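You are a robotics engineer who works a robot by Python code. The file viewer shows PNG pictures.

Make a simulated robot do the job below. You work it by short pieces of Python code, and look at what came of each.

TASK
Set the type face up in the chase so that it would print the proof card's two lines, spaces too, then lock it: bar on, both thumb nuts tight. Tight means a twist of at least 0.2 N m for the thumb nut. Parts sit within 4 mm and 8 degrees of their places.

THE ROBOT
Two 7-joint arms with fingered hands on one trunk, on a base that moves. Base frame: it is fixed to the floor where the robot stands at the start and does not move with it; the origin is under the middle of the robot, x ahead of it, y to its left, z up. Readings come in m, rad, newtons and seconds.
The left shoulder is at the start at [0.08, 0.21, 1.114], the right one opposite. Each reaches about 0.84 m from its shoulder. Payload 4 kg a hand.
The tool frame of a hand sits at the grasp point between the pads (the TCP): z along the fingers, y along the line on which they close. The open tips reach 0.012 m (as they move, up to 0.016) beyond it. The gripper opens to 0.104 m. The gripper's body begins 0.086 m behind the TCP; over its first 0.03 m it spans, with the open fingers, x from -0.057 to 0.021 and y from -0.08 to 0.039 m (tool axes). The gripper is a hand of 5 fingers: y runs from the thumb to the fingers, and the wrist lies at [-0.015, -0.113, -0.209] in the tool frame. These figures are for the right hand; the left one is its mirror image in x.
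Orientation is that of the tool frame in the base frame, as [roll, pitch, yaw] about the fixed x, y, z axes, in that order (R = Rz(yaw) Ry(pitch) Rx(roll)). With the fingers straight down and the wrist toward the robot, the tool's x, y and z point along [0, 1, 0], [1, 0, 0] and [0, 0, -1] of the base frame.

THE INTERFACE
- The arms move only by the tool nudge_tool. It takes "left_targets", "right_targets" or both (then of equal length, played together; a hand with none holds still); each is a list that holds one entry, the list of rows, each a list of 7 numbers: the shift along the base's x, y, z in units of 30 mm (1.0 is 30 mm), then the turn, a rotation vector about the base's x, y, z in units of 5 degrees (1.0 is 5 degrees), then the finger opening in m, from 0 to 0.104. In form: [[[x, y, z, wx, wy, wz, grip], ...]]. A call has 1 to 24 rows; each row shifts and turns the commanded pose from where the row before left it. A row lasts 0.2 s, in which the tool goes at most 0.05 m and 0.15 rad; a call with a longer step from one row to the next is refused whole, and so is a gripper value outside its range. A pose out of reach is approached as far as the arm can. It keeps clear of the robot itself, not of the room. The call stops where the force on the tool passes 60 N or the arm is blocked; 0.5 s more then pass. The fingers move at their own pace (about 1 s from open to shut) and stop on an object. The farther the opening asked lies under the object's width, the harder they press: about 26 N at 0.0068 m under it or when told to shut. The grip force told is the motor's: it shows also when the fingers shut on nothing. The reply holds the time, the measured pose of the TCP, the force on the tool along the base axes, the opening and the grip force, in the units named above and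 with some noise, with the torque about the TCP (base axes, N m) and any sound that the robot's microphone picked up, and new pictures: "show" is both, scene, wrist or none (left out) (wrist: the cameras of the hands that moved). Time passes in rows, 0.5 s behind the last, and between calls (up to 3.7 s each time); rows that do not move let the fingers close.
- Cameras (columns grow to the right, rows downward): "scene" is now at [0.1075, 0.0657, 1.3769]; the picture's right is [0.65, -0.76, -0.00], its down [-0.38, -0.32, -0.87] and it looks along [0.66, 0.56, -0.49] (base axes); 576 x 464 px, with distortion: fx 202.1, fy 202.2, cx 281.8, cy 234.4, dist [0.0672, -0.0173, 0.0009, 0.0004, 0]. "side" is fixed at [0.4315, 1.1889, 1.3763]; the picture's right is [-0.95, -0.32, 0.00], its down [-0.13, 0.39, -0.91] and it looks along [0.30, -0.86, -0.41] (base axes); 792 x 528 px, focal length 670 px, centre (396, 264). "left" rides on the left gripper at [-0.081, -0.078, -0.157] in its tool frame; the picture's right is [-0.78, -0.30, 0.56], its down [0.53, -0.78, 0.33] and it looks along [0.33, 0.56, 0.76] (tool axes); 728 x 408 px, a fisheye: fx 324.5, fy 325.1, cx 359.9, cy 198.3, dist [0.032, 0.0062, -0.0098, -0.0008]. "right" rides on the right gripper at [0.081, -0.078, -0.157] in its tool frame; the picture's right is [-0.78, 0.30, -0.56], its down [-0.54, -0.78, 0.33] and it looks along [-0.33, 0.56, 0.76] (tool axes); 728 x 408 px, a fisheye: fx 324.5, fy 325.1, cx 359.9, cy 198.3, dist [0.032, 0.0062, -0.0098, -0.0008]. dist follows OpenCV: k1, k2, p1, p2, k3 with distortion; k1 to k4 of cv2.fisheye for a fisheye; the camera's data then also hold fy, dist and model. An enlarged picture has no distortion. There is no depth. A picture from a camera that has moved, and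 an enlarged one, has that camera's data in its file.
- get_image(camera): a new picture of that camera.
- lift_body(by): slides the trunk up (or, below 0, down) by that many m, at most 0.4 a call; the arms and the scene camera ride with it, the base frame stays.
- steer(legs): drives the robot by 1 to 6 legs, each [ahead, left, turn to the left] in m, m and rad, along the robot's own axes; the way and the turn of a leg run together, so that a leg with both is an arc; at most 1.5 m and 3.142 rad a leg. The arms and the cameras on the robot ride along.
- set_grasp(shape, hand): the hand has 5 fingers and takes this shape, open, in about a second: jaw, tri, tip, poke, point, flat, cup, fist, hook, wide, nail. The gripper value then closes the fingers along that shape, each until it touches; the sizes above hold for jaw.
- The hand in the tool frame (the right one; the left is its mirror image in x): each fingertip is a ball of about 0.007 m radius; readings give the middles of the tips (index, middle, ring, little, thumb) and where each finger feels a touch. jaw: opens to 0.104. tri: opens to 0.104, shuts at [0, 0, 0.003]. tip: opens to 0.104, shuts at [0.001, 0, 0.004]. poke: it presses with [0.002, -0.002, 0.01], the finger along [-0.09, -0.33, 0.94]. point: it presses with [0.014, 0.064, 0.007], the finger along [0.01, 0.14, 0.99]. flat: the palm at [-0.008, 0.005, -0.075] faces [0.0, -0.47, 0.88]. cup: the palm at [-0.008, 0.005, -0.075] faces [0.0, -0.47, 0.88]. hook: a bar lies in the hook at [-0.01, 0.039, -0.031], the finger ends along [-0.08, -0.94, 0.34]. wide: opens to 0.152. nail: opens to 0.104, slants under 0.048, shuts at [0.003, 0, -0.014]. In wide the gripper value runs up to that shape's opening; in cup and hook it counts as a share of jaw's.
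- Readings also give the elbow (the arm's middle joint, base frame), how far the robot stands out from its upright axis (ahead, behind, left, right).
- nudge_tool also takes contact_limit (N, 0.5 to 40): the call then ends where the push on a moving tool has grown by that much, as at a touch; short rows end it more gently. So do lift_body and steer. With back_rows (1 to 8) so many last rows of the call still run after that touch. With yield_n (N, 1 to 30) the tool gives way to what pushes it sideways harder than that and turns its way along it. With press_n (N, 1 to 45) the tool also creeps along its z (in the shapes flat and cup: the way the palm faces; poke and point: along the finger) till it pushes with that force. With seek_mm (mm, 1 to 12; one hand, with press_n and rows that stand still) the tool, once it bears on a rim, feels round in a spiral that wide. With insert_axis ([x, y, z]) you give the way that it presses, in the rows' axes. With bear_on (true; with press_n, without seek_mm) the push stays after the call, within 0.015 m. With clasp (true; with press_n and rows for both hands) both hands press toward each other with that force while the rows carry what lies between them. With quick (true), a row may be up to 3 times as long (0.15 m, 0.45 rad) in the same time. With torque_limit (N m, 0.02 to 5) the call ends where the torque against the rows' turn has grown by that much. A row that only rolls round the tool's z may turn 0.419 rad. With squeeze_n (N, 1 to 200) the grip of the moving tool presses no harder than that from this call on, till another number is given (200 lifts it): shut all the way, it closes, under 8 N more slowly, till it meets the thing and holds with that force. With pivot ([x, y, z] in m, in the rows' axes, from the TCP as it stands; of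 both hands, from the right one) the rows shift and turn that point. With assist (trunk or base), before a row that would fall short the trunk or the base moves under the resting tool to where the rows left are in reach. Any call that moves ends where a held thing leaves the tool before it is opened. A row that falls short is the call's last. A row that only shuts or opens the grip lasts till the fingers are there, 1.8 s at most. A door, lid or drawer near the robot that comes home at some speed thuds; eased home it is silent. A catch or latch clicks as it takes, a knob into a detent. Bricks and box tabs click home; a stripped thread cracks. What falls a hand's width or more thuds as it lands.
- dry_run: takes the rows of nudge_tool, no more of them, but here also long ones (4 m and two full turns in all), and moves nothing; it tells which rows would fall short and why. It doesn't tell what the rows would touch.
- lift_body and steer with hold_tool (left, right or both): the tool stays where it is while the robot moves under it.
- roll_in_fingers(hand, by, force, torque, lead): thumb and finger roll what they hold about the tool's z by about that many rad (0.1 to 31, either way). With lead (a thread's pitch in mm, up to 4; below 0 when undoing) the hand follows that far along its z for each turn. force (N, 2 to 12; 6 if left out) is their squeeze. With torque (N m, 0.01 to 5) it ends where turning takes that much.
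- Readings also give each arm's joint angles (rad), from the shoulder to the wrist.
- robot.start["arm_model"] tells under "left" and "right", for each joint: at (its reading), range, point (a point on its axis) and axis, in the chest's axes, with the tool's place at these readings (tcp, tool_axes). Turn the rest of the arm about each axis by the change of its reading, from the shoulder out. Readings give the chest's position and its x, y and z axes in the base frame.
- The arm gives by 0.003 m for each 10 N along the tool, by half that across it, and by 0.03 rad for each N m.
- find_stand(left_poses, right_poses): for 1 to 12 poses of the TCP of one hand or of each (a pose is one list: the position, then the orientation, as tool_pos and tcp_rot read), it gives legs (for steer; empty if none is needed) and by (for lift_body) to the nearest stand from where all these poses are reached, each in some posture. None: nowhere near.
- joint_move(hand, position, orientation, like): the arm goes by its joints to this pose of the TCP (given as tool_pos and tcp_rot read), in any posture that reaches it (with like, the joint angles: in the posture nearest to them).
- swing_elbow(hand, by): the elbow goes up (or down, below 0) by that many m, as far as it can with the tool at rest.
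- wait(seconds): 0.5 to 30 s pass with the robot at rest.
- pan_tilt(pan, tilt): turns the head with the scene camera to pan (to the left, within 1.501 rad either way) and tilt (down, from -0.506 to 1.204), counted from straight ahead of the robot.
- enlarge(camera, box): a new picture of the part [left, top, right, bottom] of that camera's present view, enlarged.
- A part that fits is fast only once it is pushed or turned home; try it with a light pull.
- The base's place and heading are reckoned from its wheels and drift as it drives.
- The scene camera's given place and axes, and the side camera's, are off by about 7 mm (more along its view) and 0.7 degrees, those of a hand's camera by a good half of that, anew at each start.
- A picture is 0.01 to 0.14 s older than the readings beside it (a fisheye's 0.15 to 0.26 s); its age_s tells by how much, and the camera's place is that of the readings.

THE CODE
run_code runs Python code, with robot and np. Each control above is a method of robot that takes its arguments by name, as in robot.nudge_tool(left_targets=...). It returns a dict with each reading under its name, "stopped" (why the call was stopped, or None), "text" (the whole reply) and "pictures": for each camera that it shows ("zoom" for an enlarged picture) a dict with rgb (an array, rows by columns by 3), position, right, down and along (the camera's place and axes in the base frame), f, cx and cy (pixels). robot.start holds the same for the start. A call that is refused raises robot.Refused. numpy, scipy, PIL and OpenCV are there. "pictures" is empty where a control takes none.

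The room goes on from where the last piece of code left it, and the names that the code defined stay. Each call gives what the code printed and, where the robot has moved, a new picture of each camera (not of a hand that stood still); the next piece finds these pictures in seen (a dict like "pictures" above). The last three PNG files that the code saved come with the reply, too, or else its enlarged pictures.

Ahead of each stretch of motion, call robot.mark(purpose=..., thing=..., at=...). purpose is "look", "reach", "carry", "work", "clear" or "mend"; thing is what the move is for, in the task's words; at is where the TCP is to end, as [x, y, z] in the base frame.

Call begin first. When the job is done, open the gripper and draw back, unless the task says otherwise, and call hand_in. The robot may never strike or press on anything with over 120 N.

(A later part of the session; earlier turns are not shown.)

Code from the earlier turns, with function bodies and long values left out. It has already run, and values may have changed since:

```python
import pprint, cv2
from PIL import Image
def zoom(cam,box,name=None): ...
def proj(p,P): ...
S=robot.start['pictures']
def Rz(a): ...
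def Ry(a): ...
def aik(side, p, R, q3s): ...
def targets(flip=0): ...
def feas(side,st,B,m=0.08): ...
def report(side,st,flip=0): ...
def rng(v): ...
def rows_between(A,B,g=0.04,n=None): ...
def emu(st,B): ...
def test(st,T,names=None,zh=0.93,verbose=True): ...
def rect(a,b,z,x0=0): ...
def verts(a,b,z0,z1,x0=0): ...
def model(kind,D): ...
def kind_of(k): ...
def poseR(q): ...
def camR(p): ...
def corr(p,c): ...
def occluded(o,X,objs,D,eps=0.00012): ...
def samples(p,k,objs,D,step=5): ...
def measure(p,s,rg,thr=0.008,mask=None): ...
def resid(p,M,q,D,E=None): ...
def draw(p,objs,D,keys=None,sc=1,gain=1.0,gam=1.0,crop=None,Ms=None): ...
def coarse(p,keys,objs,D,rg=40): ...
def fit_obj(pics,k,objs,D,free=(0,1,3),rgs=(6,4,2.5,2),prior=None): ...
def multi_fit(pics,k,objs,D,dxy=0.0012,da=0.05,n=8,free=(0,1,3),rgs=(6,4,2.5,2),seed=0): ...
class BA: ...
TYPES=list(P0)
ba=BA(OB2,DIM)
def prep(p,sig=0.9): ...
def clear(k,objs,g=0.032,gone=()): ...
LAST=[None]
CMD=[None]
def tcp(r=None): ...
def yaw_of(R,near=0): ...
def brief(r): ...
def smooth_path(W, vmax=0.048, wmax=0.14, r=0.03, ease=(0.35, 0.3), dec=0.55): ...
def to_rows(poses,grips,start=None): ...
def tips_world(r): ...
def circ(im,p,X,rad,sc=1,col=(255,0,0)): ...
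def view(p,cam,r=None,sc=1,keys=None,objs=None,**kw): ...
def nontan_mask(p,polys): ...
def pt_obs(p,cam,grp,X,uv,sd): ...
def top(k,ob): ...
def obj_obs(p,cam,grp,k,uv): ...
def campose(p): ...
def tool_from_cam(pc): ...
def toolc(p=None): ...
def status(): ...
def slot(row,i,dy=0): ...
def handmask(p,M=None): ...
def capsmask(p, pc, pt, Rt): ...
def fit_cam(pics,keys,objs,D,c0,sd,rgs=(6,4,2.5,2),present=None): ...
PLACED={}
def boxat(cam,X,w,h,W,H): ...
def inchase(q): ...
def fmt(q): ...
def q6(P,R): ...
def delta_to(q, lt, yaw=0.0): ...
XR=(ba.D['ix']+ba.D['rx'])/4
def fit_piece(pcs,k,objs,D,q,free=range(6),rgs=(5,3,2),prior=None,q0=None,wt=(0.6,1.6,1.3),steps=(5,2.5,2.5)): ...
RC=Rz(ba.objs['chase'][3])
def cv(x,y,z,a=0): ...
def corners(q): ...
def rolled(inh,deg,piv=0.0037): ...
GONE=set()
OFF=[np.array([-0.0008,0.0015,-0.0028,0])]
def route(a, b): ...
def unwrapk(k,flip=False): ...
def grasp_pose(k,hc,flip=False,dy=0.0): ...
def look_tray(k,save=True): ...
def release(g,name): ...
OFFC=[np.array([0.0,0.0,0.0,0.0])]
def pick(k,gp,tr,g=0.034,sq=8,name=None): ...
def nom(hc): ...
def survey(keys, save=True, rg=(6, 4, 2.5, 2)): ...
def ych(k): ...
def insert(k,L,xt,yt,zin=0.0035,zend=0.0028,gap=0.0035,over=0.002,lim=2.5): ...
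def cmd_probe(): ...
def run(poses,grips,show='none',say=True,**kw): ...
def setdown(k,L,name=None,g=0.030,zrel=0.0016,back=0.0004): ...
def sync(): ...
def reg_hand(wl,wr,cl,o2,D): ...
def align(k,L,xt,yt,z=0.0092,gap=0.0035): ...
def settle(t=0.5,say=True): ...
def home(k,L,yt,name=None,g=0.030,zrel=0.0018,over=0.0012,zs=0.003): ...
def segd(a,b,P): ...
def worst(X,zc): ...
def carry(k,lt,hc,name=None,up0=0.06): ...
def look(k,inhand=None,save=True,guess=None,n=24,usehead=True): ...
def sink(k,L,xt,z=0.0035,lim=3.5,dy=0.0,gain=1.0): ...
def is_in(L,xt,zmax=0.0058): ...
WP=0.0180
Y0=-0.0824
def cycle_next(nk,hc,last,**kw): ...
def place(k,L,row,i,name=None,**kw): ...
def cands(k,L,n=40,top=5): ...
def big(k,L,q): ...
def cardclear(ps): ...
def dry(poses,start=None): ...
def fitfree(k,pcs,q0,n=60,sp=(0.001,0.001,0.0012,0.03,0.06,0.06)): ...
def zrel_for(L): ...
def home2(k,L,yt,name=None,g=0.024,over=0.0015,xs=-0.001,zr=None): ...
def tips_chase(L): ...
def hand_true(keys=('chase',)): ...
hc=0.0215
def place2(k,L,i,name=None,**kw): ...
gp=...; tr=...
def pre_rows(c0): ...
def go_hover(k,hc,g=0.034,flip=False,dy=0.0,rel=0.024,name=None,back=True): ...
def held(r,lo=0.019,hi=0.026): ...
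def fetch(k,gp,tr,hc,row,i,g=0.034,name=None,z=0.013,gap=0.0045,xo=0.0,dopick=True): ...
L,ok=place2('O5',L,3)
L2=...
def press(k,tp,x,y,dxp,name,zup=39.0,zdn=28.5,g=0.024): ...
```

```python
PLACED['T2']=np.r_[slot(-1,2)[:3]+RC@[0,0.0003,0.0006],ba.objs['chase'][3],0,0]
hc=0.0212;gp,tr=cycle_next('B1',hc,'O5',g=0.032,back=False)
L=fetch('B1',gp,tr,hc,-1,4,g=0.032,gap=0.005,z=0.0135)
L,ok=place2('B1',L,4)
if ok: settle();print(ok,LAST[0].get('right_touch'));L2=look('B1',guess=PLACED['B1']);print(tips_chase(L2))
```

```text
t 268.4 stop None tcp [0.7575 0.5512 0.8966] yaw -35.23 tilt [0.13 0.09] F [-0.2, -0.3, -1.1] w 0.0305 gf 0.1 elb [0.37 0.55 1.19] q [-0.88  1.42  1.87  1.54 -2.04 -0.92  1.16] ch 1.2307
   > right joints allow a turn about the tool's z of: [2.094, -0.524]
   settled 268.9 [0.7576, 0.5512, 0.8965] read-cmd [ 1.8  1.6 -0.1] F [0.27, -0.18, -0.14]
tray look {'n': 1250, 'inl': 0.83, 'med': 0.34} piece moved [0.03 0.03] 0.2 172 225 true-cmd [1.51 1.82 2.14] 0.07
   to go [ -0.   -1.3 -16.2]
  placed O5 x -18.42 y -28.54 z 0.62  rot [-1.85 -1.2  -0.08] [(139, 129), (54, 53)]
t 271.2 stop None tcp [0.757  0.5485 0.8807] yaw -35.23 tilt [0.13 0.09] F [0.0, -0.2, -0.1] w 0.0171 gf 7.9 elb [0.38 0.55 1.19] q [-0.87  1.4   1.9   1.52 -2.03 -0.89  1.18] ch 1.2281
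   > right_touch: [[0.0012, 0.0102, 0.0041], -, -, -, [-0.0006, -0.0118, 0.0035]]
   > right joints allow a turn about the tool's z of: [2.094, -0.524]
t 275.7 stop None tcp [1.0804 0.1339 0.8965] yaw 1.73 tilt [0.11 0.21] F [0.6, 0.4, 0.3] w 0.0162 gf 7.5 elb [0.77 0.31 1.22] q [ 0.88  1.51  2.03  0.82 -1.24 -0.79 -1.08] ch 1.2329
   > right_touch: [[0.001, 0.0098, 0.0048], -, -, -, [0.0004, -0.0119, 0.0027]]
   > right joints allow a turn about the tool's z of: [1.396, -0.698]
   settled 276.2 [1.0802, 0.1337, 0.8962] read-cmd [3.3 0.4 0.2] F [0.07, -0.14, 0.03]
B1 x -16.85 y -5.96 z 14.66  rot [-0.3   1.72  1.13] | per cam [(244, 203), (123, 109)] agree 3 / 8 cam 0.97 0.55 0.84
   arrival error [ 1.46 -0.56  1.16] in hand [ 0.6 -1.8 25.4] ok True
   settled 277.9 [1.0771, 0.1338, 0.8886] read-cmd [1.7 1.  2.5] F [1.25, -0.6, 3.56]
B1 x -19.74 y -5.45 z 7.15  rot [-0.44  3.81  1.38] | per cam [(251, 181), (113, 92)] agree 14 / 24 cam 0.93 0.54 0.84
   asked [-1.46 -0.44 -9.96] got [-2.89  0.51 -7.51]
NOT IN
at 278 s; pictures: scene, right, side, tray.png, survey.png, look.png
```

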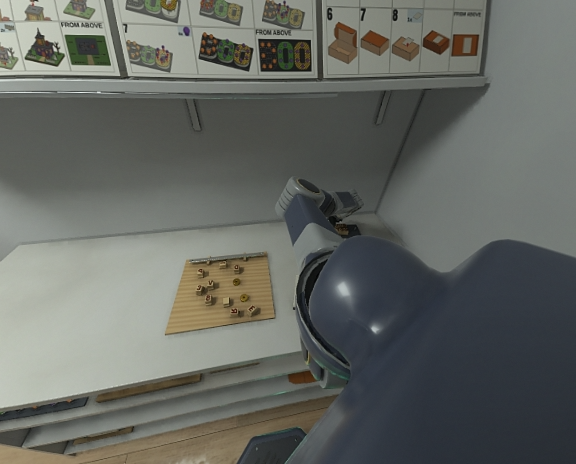

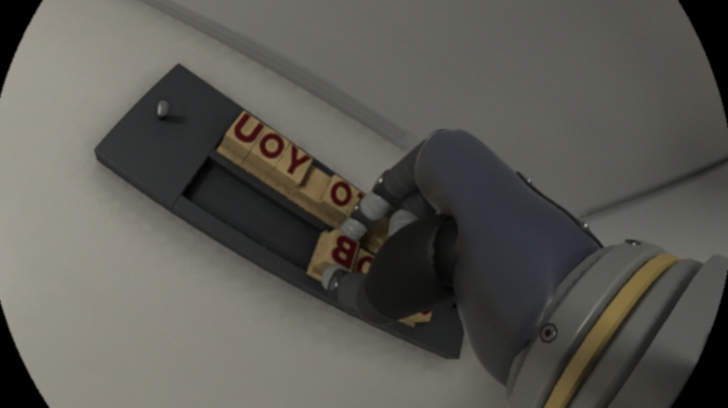

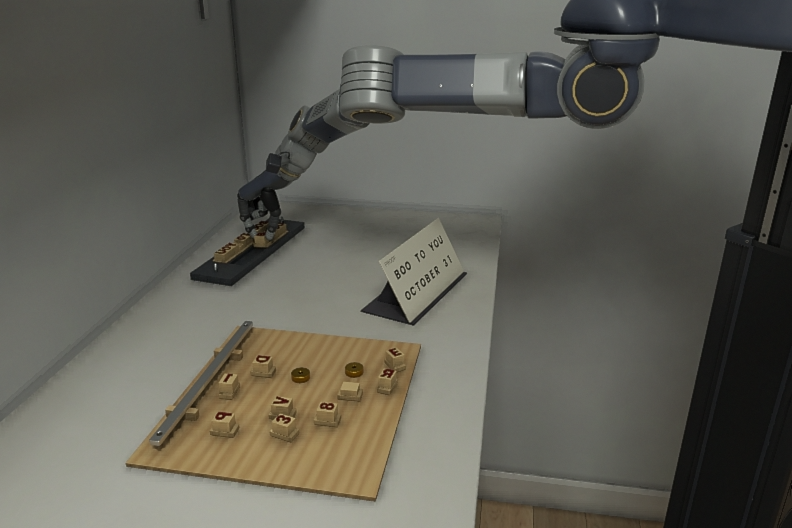

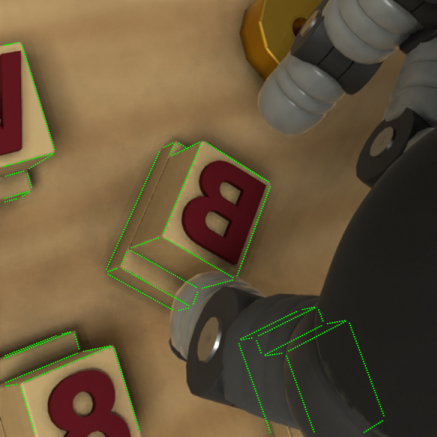

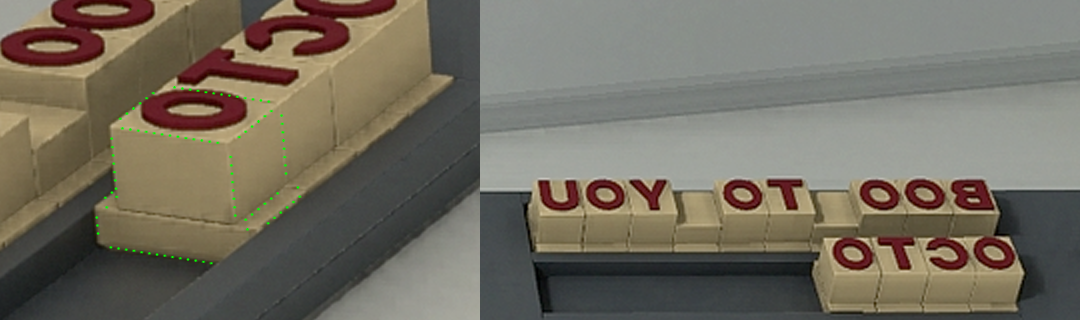

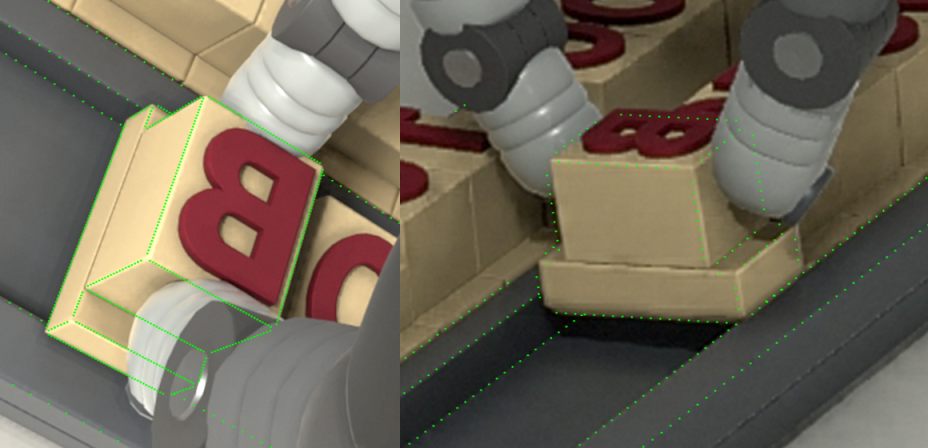

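```python
c0=CMD[0].copy();robot.mark(purpose='mend',thing='type B caught on the rim',at=[float(x) for x in (c0+cv(1,0,4))[:3]])
r=run([c0+cv(0.2,0,2.5,-0.5),c0+cv(1.0,0,4.0,-1.0)],0.0,say=False);settle();L=look('B1',L['inhand'])
l,_=inchase(L['q'])
robot.mark(purpose='carry',thing='type B into the chase',at=[float(x) for x in (CMD[0]+cv(0,-5,-4))[:3]])
if abs(l[0]+XR)<0.0015:
    L,ok=place2('B1',L,4)
    if ok: settle();print(ok,LAST[0].get('right_touch'));L2=look('B1',guess=PLACED['B1']);print(tips_chase(L2))
```

```text
settled 279.3 [1.0786, 0.1324, 0.8924] read-cmd [ 2.2 -0.4  2.3] F [0.5, 0.45, -0.36]
B1 x -18.98 y -6.83 z 8.81  rot [-0.51  1.37  1.09] | per cam [(252, 217), (122, 107)] agree 14 / 24 cam 0.96 0.63 0.84
   settled 280.9 [1.079, 0.1319, 0.887] read-cmd [ 1.9 -1.   1.2] F [0.22, -0.17, 0.14]
B1 x -18.25 y -5.89 z 4.66  rot [ 0.51  2.   -0.15] | per cam [(224, 149), (102, 95)] agree 14 / 24 cam 0.96 0.55 0.85
   asked [ 0.66  0.   -4.25] got [ 0.72  0.94 -4.15]
t 282.9 stop None tcp [1.0773 0.1273 0.8884] yaw 1.21 tilt [-0.    0.15] F [0.4, 0.8, 0.7] w 0.0229 gf 0.0 elb [0.77 0.31 1.22] q [ 0.89  1.48  2.02  0.81 -1.22 -0.78 -1.09] ch 1.2329
   > right joints allow a turn about the tool's z of: [1.396, -0.698]
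   settled 283.4 [1.0774, 0.1274, 0.8884] read-cmd [1.7 0.2 2.6] F [0.19, 0.1, -0.24]
True None
B1 x -18.30 y -10.65 z 0.59  rot [-0.54 -0.12 -0.41] | per cam [(253, 192), (109, 80)] agree 12 / 24 cam 0.94 0.64 0.85
[[  1.0536 -12.8679  25.0467]
 [-37.7232 -12.411   27.1668]]
at 283 s; pictures: scene, right, side, look.png
```

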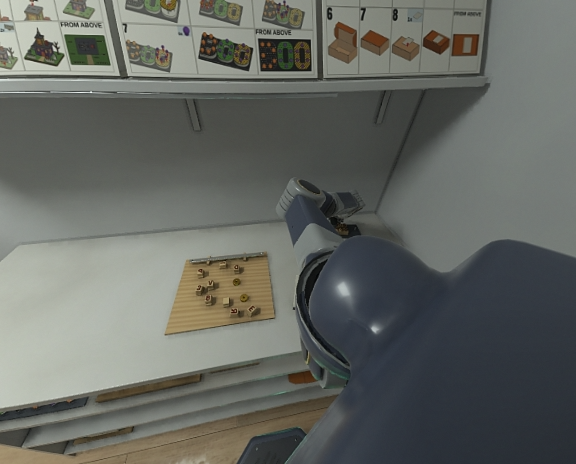

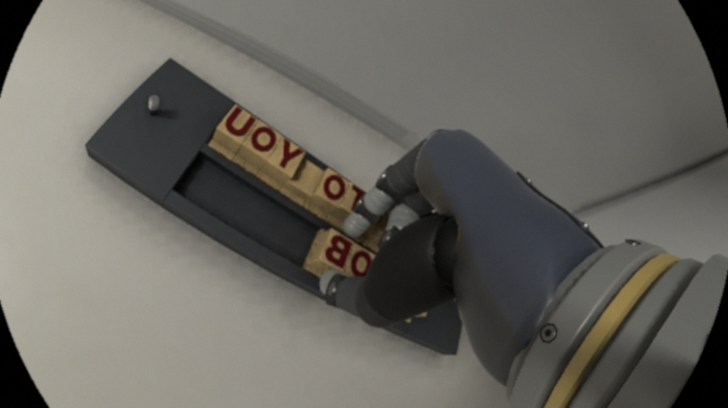

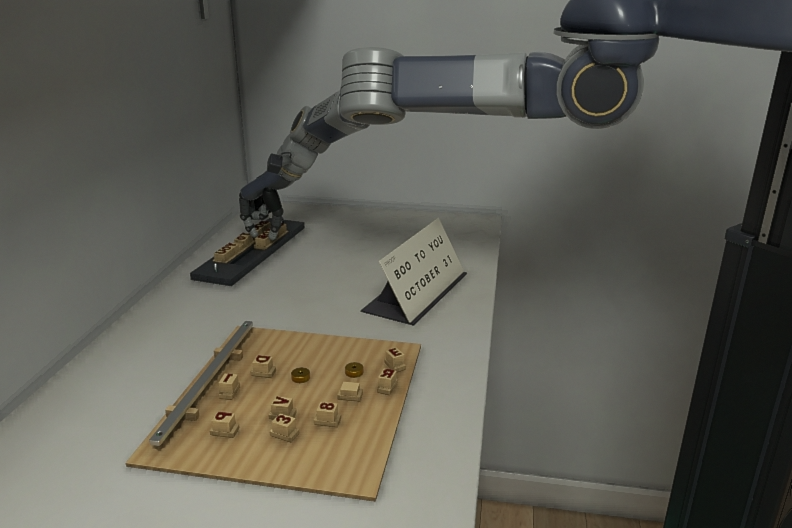

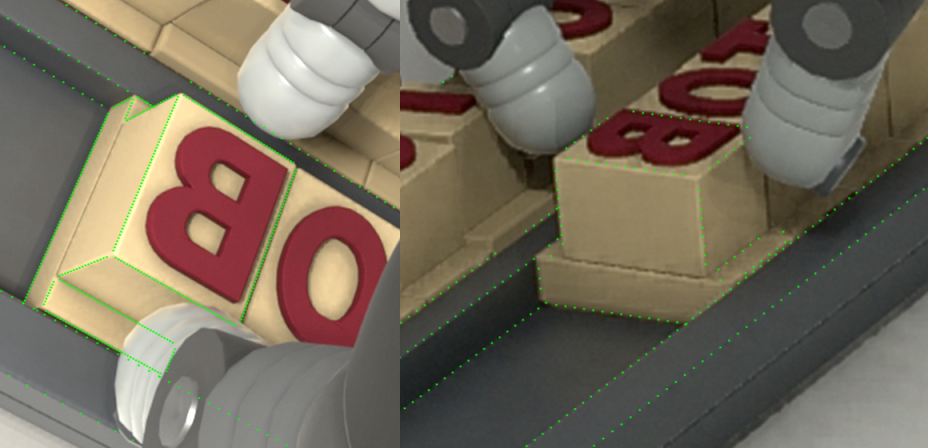

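```python
TP=[tips_chase(L2)[0]]
def pre_rows(c0):
    t=LAST[0].get('right_touch');t0_=t[0] if t else None
    if t0_ is None: return [c0+cv(-0.9,0,2.0)] if TP[0][0]>0.3 else []
    if t0_[1]>0.019: return [c0+cv(-1.8,0,0.2),c0+cv(-2.2,0,3.5)]
    return [c0+cv(1.0,0,0.2),c0+cv(1.2,0,3.5)]
def place2(k,L,i,name=None,exp=0.0015,**kw):
    xt=-XR;l,_=inchase(L['q']);yt=Y0+i*WP
    if L['inl']<0.88 or L['info']['per'][0][1]<0.6*L['info']['per'][0][0] or l[1]<yt+0.001: print('CHECK');return L,False
    e=LAST[0]['right_tool_pos'][0]-CMD[0][0]-exp
    if abs(l[0]-xt)>0.0013 or abs(e)>0.0012:
        L=sink(k,L,xt+0.7*e,z=0.0100,dy=min(0,max(-0.002,yt+0.004-l[1])))
    l,_=inchase(L['q']);L=sink(k,L,xt+0.0001,z=zrel_for(L)-0.0003,dy=min(0,max(-0.002,yt+0.004-l[1])))
    if not is_in(L,xt,0.0062): print('NOT IN');return L,False
    r=home2(k,L,yt,name,**kw);settle();t=LAST[0].get('right_touch');L2=look(k,guess=PLACED[k]);TP[0]=tips_chase(L2)[0];print('   touch',t,'index at',TP[0])
    l2,R2=inchase(L2['q'])
    if t and (t[4] is not None or t[0] is not None and t[0][1]<0.018): print('STILL TOUCHING');return L2,False
    return L2,l2[2]<0.0019
gp,tr=cycle_next('E',hc,'B1');print(OFFC);OFFC[0][0]-=0.001
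L=fetch('E',gp,tr,hc,-1,5,gap=0.005,z=0.0135)
L,ok=place2('E',L,5);print(ok)
```

```text
t 287.9 stop None tcp [0.6898 0.4382 0.8965] yaw -39.98 tilt [-0.16  0.25] F [-0.3, -0.5, 0.2] w 0.0348 gf 0.1 elb [0.32 0.53 1.23] q [-1.07  1.54  2.06  2.   -1.92 -0.71  1.04] ch 1.2256
   > right joints allow a turn about the tool's z of: [2.618, -0.175]
   settled 288.4 [0.6898, 0.4384, 0.8965] read-cmd [ 3.3  0.7 -0.1] F [0.19, -0.14, -0.55]
tray look {'n': 669, 'inl': 0.78, 'med': 0.44} piece moved [ 0. -0.] 0.0 150 216 true-cmd [3.53 1.   2.25] -0.0
   to go [ -2.   -0.5 -16.3]
  placed B1 x -18.49 y -10.27 z 0.78  rot [-1.69 -1.4  -0.37] [(141, 125), (51, 47)]
[array([-0.0008, -0.0012, -0.0018,  0.005 ])]
t 291.0 stop None tcp [0.6846 0.4379 0.8822] yaw -39.98 tilt [-0.16  0.25] F [0.2, 0.6, 1.0] w 0.0199 gf 8.0 elb [0.32 0.53 1.22] q [-1.08  1.5   2.1   1.99 -1.89 -0.69  1.06] ch 1.2257
   > right_touch: [[0.0004, 0.0116, 0.0038], -, -, -, [0.0002, -0.0104, 0.0028]]
   > right joints allow a turn about the tool's z of: [2.618, -0.175]
t 295.2 stop None tcp [1.0769 0.1495 0.8968] yaw 1.96 tilt [ 0.   -0.03] F [0.2, -0.2, 0.0] w 0.0201 gf 8.0 elb [0.76 0.33 1.21] q [ 0.81  1.48  1.95  0.87 -1.15 -0.81 -1.08] ch 1.2335
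   > right_touch: [[0.0002, 0.0122, 0.0037], -, -, -, [-0.0002, -0.0098, 0.0024]]
   > right joints allow a turn about the tool's z of: [1.571, -0.873]
   settled 295.7 [1.0768, 0.1495, 0.8968] read-cmd [ 1.5 -1.8  0.8] F [-0.18, -0.07, -0.05]
E x -16.93 y 13.48 z 13.66  rot [-1.27  0.31  0.11] | per cam [(248, 209), (124, 110)] agree 5 / 24 cam 0.97 0.6 0.81
   arrival error [1.38 0.88 0.16] in hand [ 1.4  0.1 25.2] ok True
   settled 297.1 [1.0754, 0.1505, 0.8934] read-cmd [1.4 1.1 1. ] F [-0.08, -0.29, -0.42]
E x -18.50 y 11.49 z 10.07  rot [-1.3   0.57 -0.01] | per cam [(248, 215), (126, 111)] agree 2 / 24 cam 0.95 0.65 0.84
   asked [-1.4  -1.88 -3.66] got [-1.57 -1.99 -3.59]
   settled 298.7 [1.0745, 0.149, 0.8876] read-cmd [ 0.2 -0.4  0.6] F [0.74, -0.01, -0.07]
E x -18.00 y 10.45 z 4.28  rot [0.54 0.35 1.52] | per cam [(229, 153), (115, 108)] agree 5 / 24 cam 0.9 0.72 0.83
   asked [ 0.29  0.   -5.37] got [ 0.5  -1.04 -5.79]
t 300.0 stop None tcp [1.0741 0.1449 0.8878] yaw 1.96 tilt [ 0.   -0.03] F [-0.2, -0.2, 0.4] w 0.0224 gf 0.0 elb [0.76 0.32 1.21] q [ 0.82  1.46  1.95  0.86 -1.13 -0.8  -1.1 ] ch 1.2335
   > right joints allow a turn about the tool's z of: [1.571, -0.698]
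   settled 300.5 [1.0742, 0.1452, 0.8877] read-cmd [ 1.2 -0.2  1.2] F [0.34, 0.23, 0.15]
E x -17.72 y 7.34 z 1.45  rot [ 0.83 -5.13  0.33] | per cam [(243, 186), (103, 101)] agree 14 / 24 cam 0.9 0.61 0.81
   touch None index at [-2.3479  5.906  25.7252]
True
at 301 s; pictures: scene, right, side, tray.png, survey.png, look.png
```

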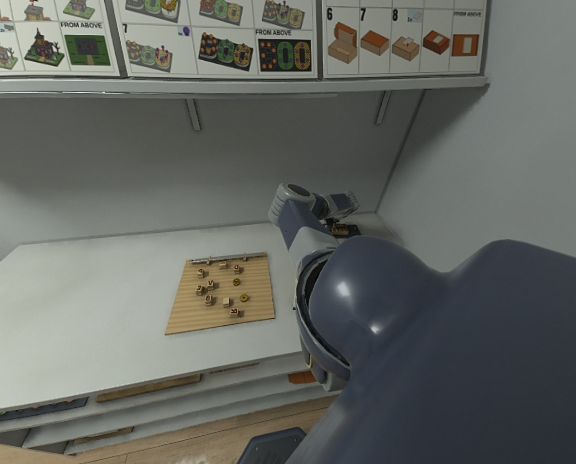

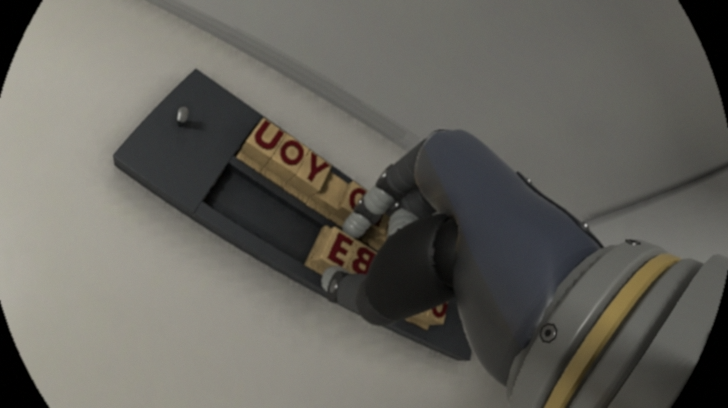

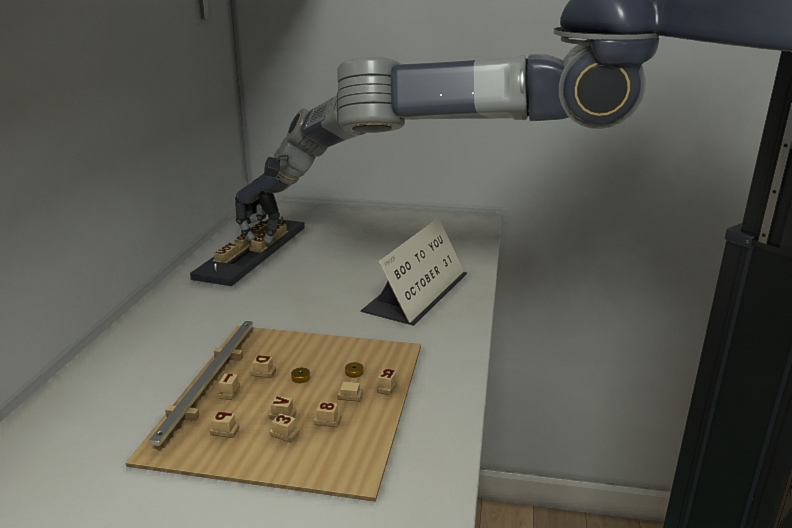

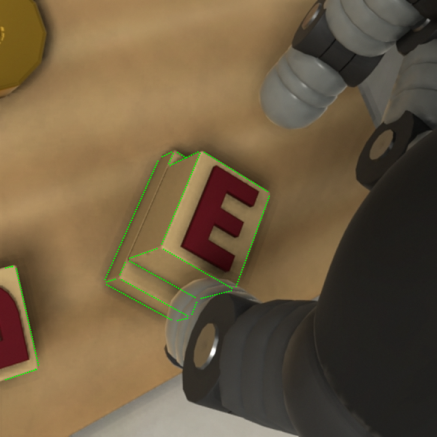

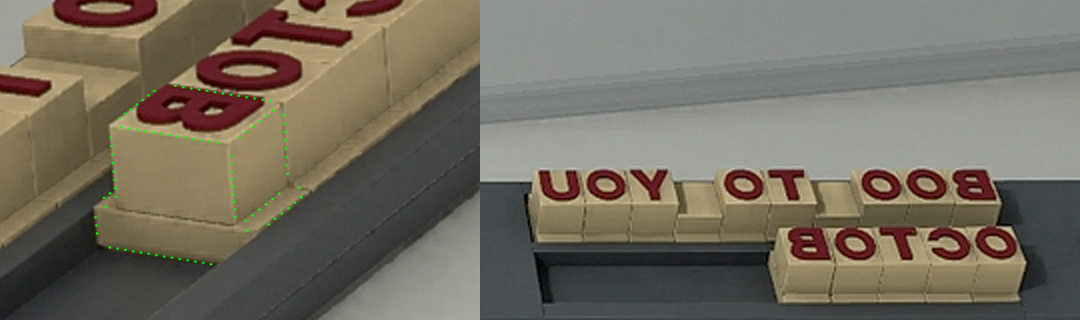

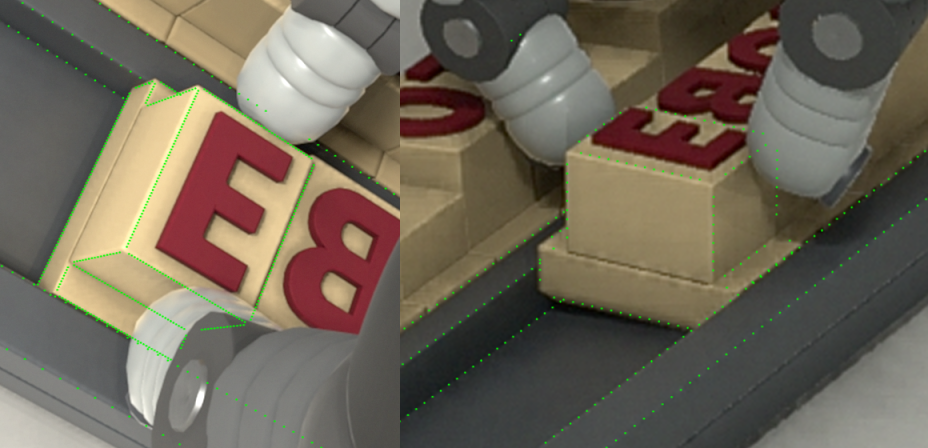

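```python
tp=tips_chase(L);print(tp)
mid=(tp[0][0]-7+tp[1][0]+8)/2;dx=-XR*1000-mid;dy=7.6-tp[:,1].mean();dz=23.6-tp[0][2];print(dx,dy,dz)
c0=CMD[0].copy();robot.mark(purpose='mend',thing='type E set the wrong way round',at=[float(x) for x in (c0+cv(dx,dy,dz))[:3]])
a=c0+cv(dx,dy,0);b=c0+cv(dx,dy,dz)
r=run([a,a],0.024,say=False)
r=run([b,b],[0.0208,0.0],squeeze_n=8);settle();print(held(LAST[0]));L=look('E',guess=PLACED['E']);print(L['inhand'][0],tips_chase(L))
```

```text
[[ -2.3479   5.906   25.7252]
 [-38.543    6.4365  27.1923]]
1.6303245876493726 1.428786242189041 -2.1251831584273617
t 302.7 stop None tcp [1.0762 0.1481 0.8862] yaw 1.96 tilt [ 0.   -0.03] F [0.4, 0.0, 0.7] w 0.0208 gf 7.4 elb [0.76 0.33 1.21] q [ 0.82  1.45  1.95  0.86 -1.13 -0.8  -1.09] ch 1.2335
   > right_touch: [[-0.0004, 0.0118, 0.0057], -, -, -, [0.0002, -0.0102, 0.0051]]
   > right joints allow a turn about the tool's z of: [1.396, -0.698]
   settled 303.2 [1.0761, 0.1482, 0.8863] read-cmd [1.6 1.3 1.9] F [0.45, -0.2, 1.23]
True
E x -18.29 y 7.30 z 0.64  rot [-0.55 -0.92  0.31] | per cam [(216, 169), (99, 90)] agree 11 / 24 cam 0.89 0.64 0.8
[-0.0002  0.0009  0.0288] [[ -2.3496   7.3063  26.5   ]
 [-34.1374   6.7403  27.6643]]
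at 303 s; pictures: scene, side, look.png
```

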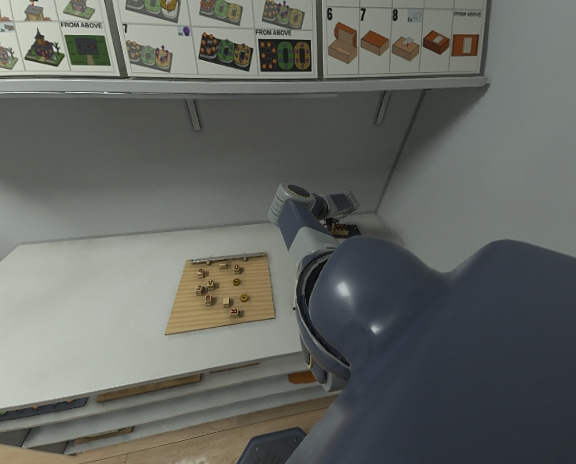

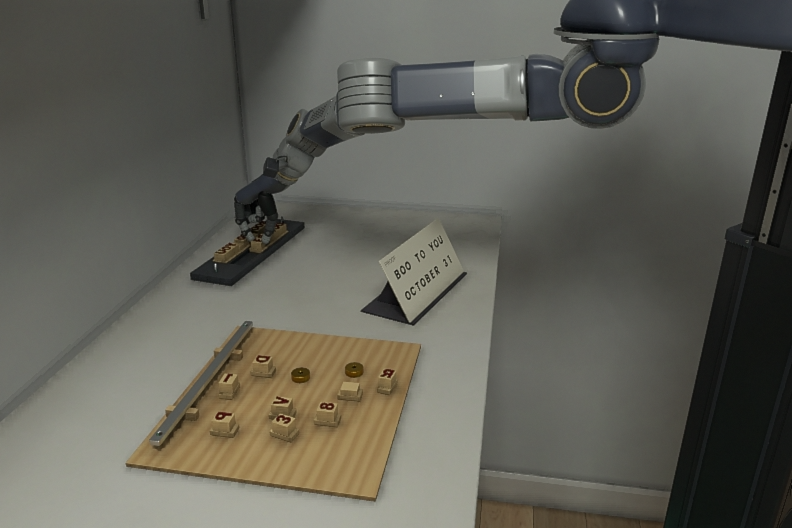

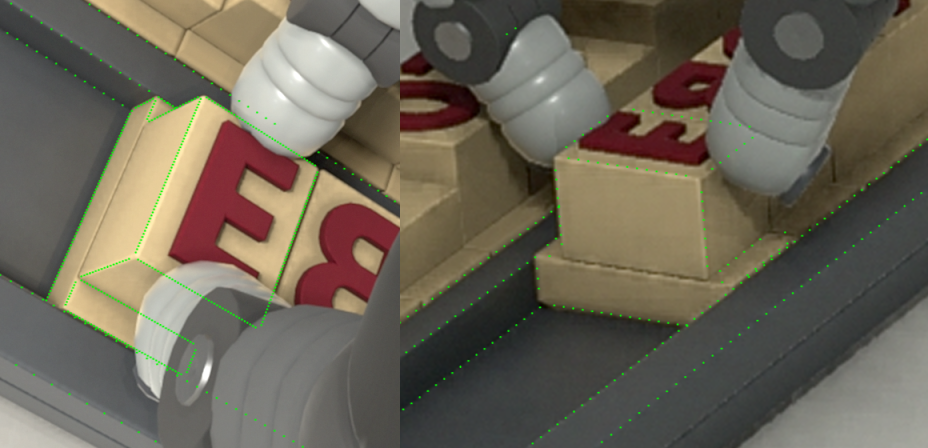

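```python
inh=L['inhand'];del PLACED['E']
c0=CMD[0].copy();ZTR=ba.objs['D'][2]
spot=np.array([0.865,0.440,ZTR+inh[0][2]+0.0085,np.radians(-50)]);hov=spot+OFF[0]
c1=c0+cv(0,1.5,7);up=c1+cv(0,1,50)
ps=np.array([c0+cv(0,0.3,3),c1]+list(smooth_path([c1,up,route(up,hov),hov+[0,0,0.05,0],hov],r=[0.03,0.1,0.03],ease=(0.25,0.25))));t=dry(ps);print(t,len(ps));assert t.startswith('every')
robot.mark(purpose='mend',thing='type E, to turn it round',at=[float(x) for x in spot[:3]])
r=run(ps,0.0);settle();print(held(LAST[0]))
def look_tray_held(k,inh):
    raw=robot.get_image(camera='right')['pictures']['right']
    p=handmask(prep(zoom('right',[120,100,420,400])));cl=handmask(prep(zoom('right',[290,190,400,300])))
    pres=[j for j in TYPES if j not in GONE]+['tray','bar'];ob={j:ba.objs[j] for j in pres};pt,Rt=toolc(raw);ob[k]=q6(pt+Rt@inh[0],Rt@inh[1])
    c=ba.cam['hand'].copy();d,sc=coarse(corr(p,c),pres,ob,ba.D,rg=12);c[:2]-=d/p['f']*0.22
    c,info=fit_cam([p],pres,ob,ba.D,c,[0.002]*3+[0.003]*3,rgs=(6,4,2.5,2));pt,Rt=tool_from_cam(corr(raw,c))
    q=q6(pt+Rt@inh[0],Rt@inh[1]);q,i2=fit_piece([corr(cl,c)],k,ob,ba.D,q,prior=[0.0007]*3+[0.05,0.1,0.05],rgs=(8,5,3,2));ob[k]=q
    print(info,i2['per'],'piece',q,'height over tray',round((q[2]-ZTR)*1000,2))
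    Image.fromarray(np.hstack([cv2.resize(draw(corr(x,c),ob,ba.D),None,fx=0.6,fy=0.6,interpolation=cv2.INTER_AREA) for x in(p,cl)])).save('tray.png');return q,pt,Rt
qE,pt,Rt=look_tray_held('E',inh)
```

```text
every row is in reach 15
t 304.5 stop stopped in row 5 (right hand): the held thing left the tool; the commanded pose is now the measured one tcp [1.0763 0.1498 0.9019] yaw 2.19 tilt [ 0.06 -0.03] F [0.7, -0.2, -0.1] w 0.0041 gf 0.1 elb [0.76 0.33 1.22] q [ 0.81  1.48  1.94  0.88 -1.14 -0.82 -1.08] ch 1.235
   > right joints allow a turn about the tool's z of: [1.571, -0.873]
   > stopped in row 5 (right hand): the held thing left the tool; the commanded pose is now the measured one
   settled 305.0 [1.076, 0.1498, 0.9022] read-cmd [  5.   -4.  -25.1] F [0.33, 0.0, 0.08]
False
Traceback (most recent call last):
  File "code84", line 17, in <module>
    qE,pt,Rt=look_tray_held('E',inh)
             ~~~~~~~~~~~~~~^^^^^^^^^
  File "code84", line 12, in look_tray_held
    c=ba.cam['hand'].copy();d,sc=coarse(corr(p,c),pres,ob,ba.D,rg=12);c[:2]-=d/p['f']*0.22
                                 ~~~~~~^^^^^^^^^^^^^^^^^^^^^^^^^^^^^^
ValueError: need at least one array to concatenate
at 306 s; pictures: scene, right, side, 812_zoom.png, 813_zoom.png
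```

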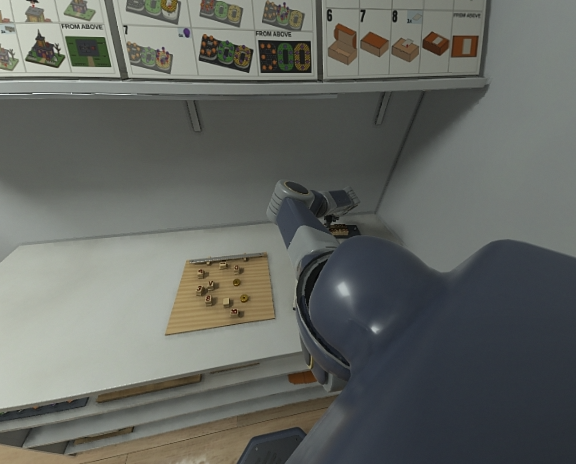

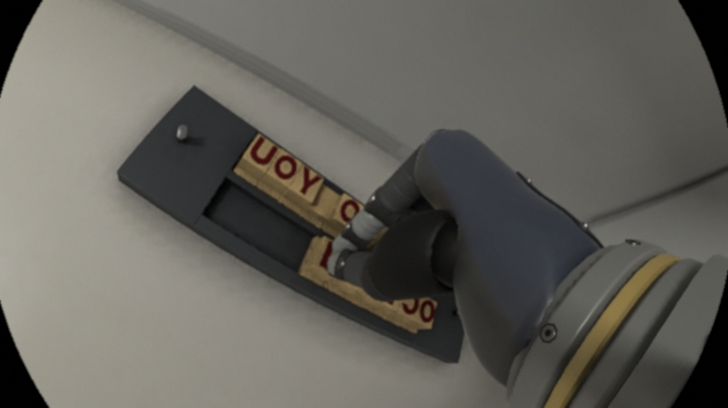

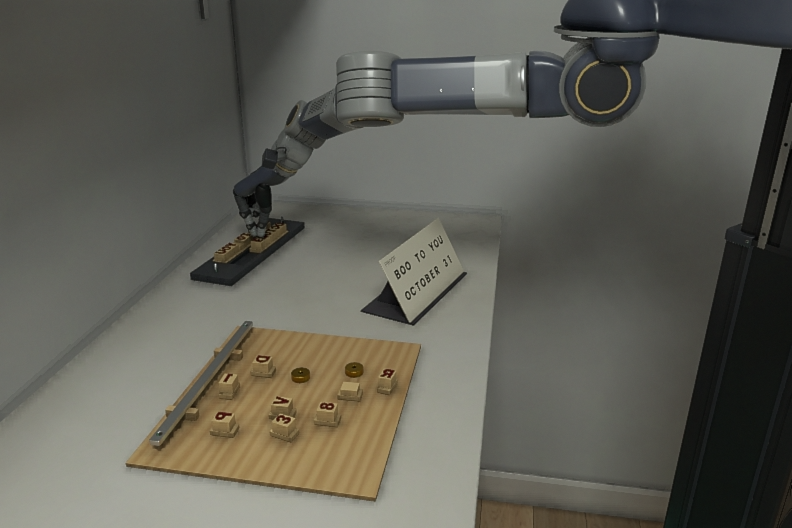

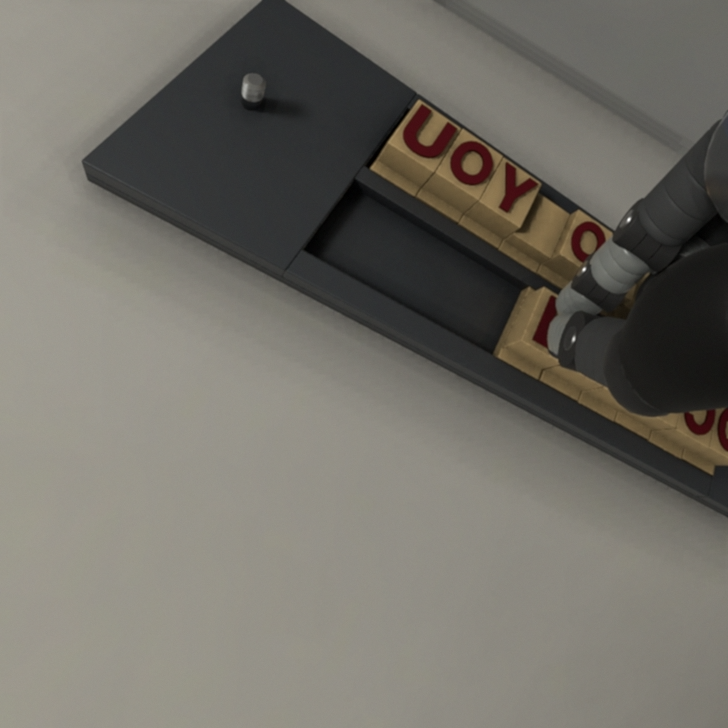

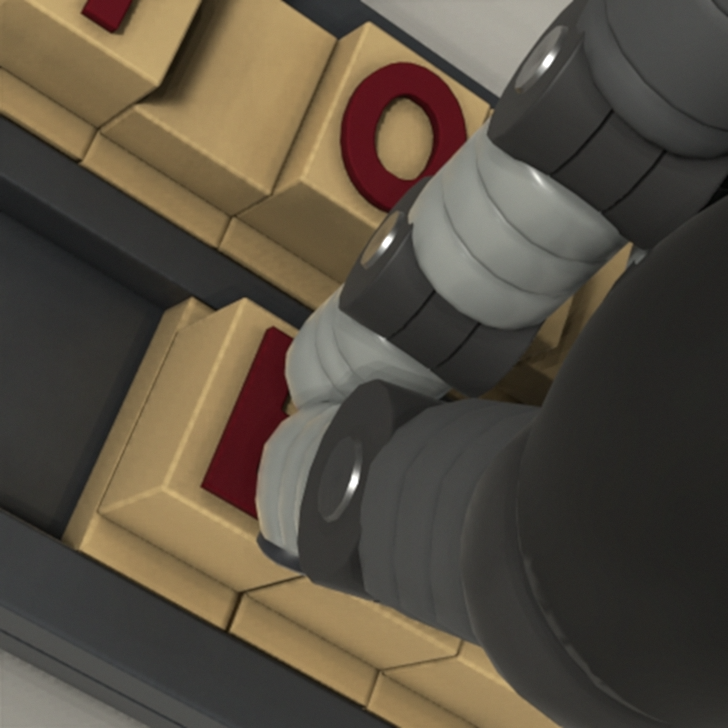

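```python
CMD[0]=np.r_[LAST[0]['right_tool_pos'],yaw_of(tcp()[1])];print(sync())
PLACED['E']=np.r_[slot(-1,5)[:3]+RC@[0,0.0002,0.0006],ba.objs['chase'][3],0,0]
H=hand_true();c_=ba.objs['chase'];tc=((H['pt']-c_[:3])@RC-[0,0,ba.D['h1']])*1000;print(tc)
c0=CMD[0].copy();d=cv(-18.3-tc[0],7.6-tc[1],38.0-tc[2])
robot.mark(purpose='mend',thing='type E set the wrong way round',at=[float(x) for x in (c0+d+cv(0,0,-11))[:3]])
r=run([c0+d*0.2,c0+d*0.5,c0+d*0.8,c0+d],0.021);settle();L=look('E',guess=PLACED['E']);print(tips_chase(L),L['inhand'][0])
```

```text
[ 0.0005 -0.0008 -0.0005]
   hand reg {'n': 614, 'inl': 0.95, 'med': 0.22}
[-18.3145   9.0272  44.6285]
t 306.9 stop None tcp [1.0764 0.1485 0.8948] yaw 2.02 tilt [-0.06  0.03] F [1.1, 0.2, -0.5] w 0.0212 gf 0.0 elb [0.76 0.33 1.21] q [ 0.82  1.47  1.94  0.87 -1.13 -0.81 -1.08] ch 1.235
   > right joints allow a turn about the tool's z of: [1.571, -0.698]
   settled 307.4 [1.0764, 0.1488, 0.8948] read-cmd [-0.2  1.2 -0.3] F [0.06, -0.06, -0.18]
E x -18.47 y 7.65 z 0.59  rot [-0.43 -0.16  0.38] | per cam [(243, 196), (121, 105)] agree 4 / 8 cam 0.9 0.67 0.82
[[ -1.5584   9.6753  33.6859]
 [-35.7388   7.4945  34.2216]] [-0.0008  0.0002  0.0373]
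at 307 s; pictures: scene, right, side, look.png
```

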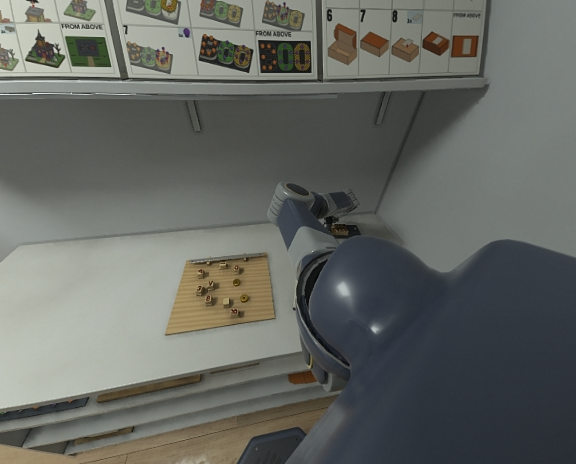

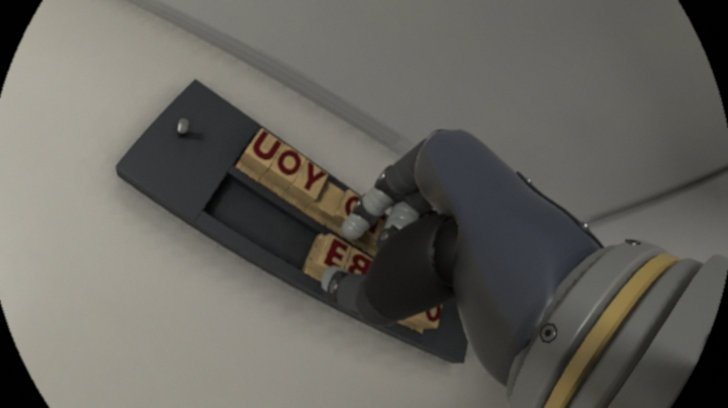

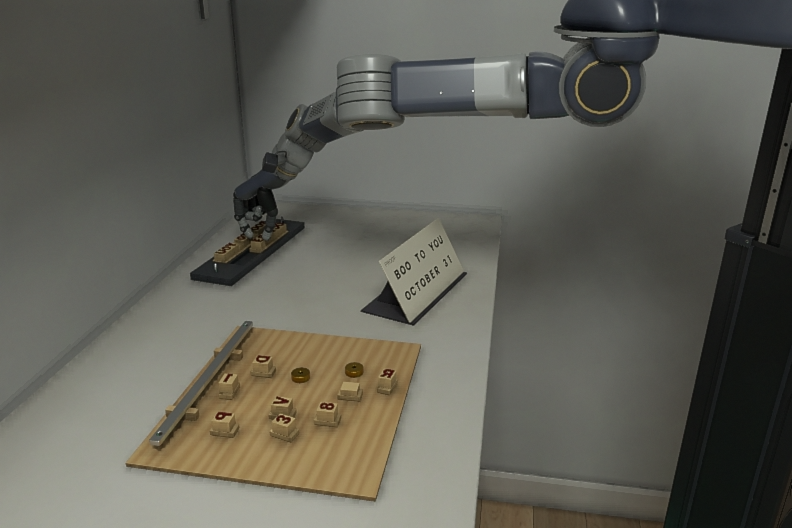

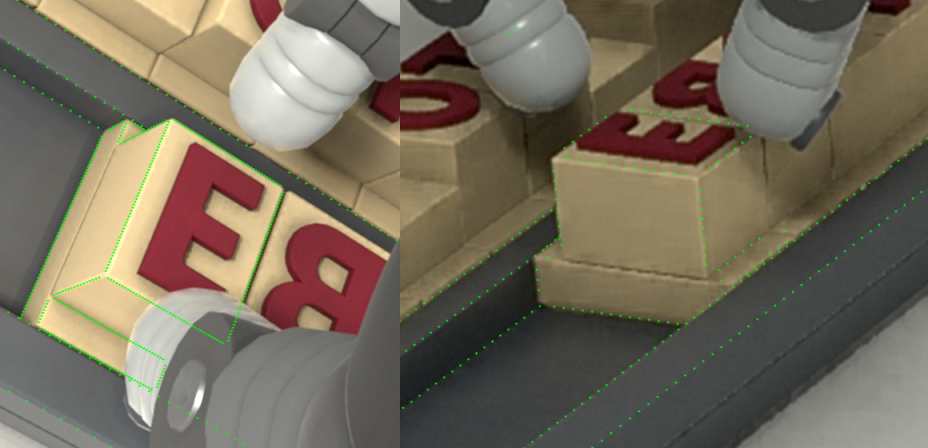

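```python
c0=CMD[0].copy()
r=run([c0+cv(0,-0.8*min(1,-z/5),z) for z in(-3,-6,-8.5,-10.5,-12.5,-14,-15.5)],0.021,contact_limit=14)
if r['stopped']: CMD[0]=CMD[0];print(sync())
settle();print(LAST[0].get('right_touch'));L=look('E',guess=PLACED['E']);print(tips_chase(L),L['inhand'][0])
```

```text
t 309.2 stop None tcp [1.076  0.146  0.8818] yaw 2.19 tilt [ 0.01 -0.15] F [-0.6, -0.2, 3.1] w 0.0217 gf 0.1 elb [0.76 0.32 1.2 ] q [ 0.83  1.44  1.94  0.84 -1.11 -0.79 -1.09] ch 1.2352
   > right_touch: [[-0.0001, 0.0216, 0.0024], -, -, -, -]
   > right joints allow a turn about the tool's z of: [1.396, -0.698]
   settled 309.7 [1.076, 0.146, 0.8817] read-cmd [-0.6 -0.8  2.1] F [-0.58, 0.45, 3.12]
[[0.0005, 0.0217, 0.0024], None, None, None, None]
E x -18.40 y 7.37 z 0.60  rot [-0.5  -0.69  0.25] | per cam [(235, 197), (100, 92)] agree 4 / 8 cam 0.89 0.76 0.81
[[ -1.4158   7.2117  20.8877]
 [-35.8067   6.0252  21.0474]] [0.0004 0.0002 0.0242]
at 310 s; pictures: scene, right, side, look.png
```

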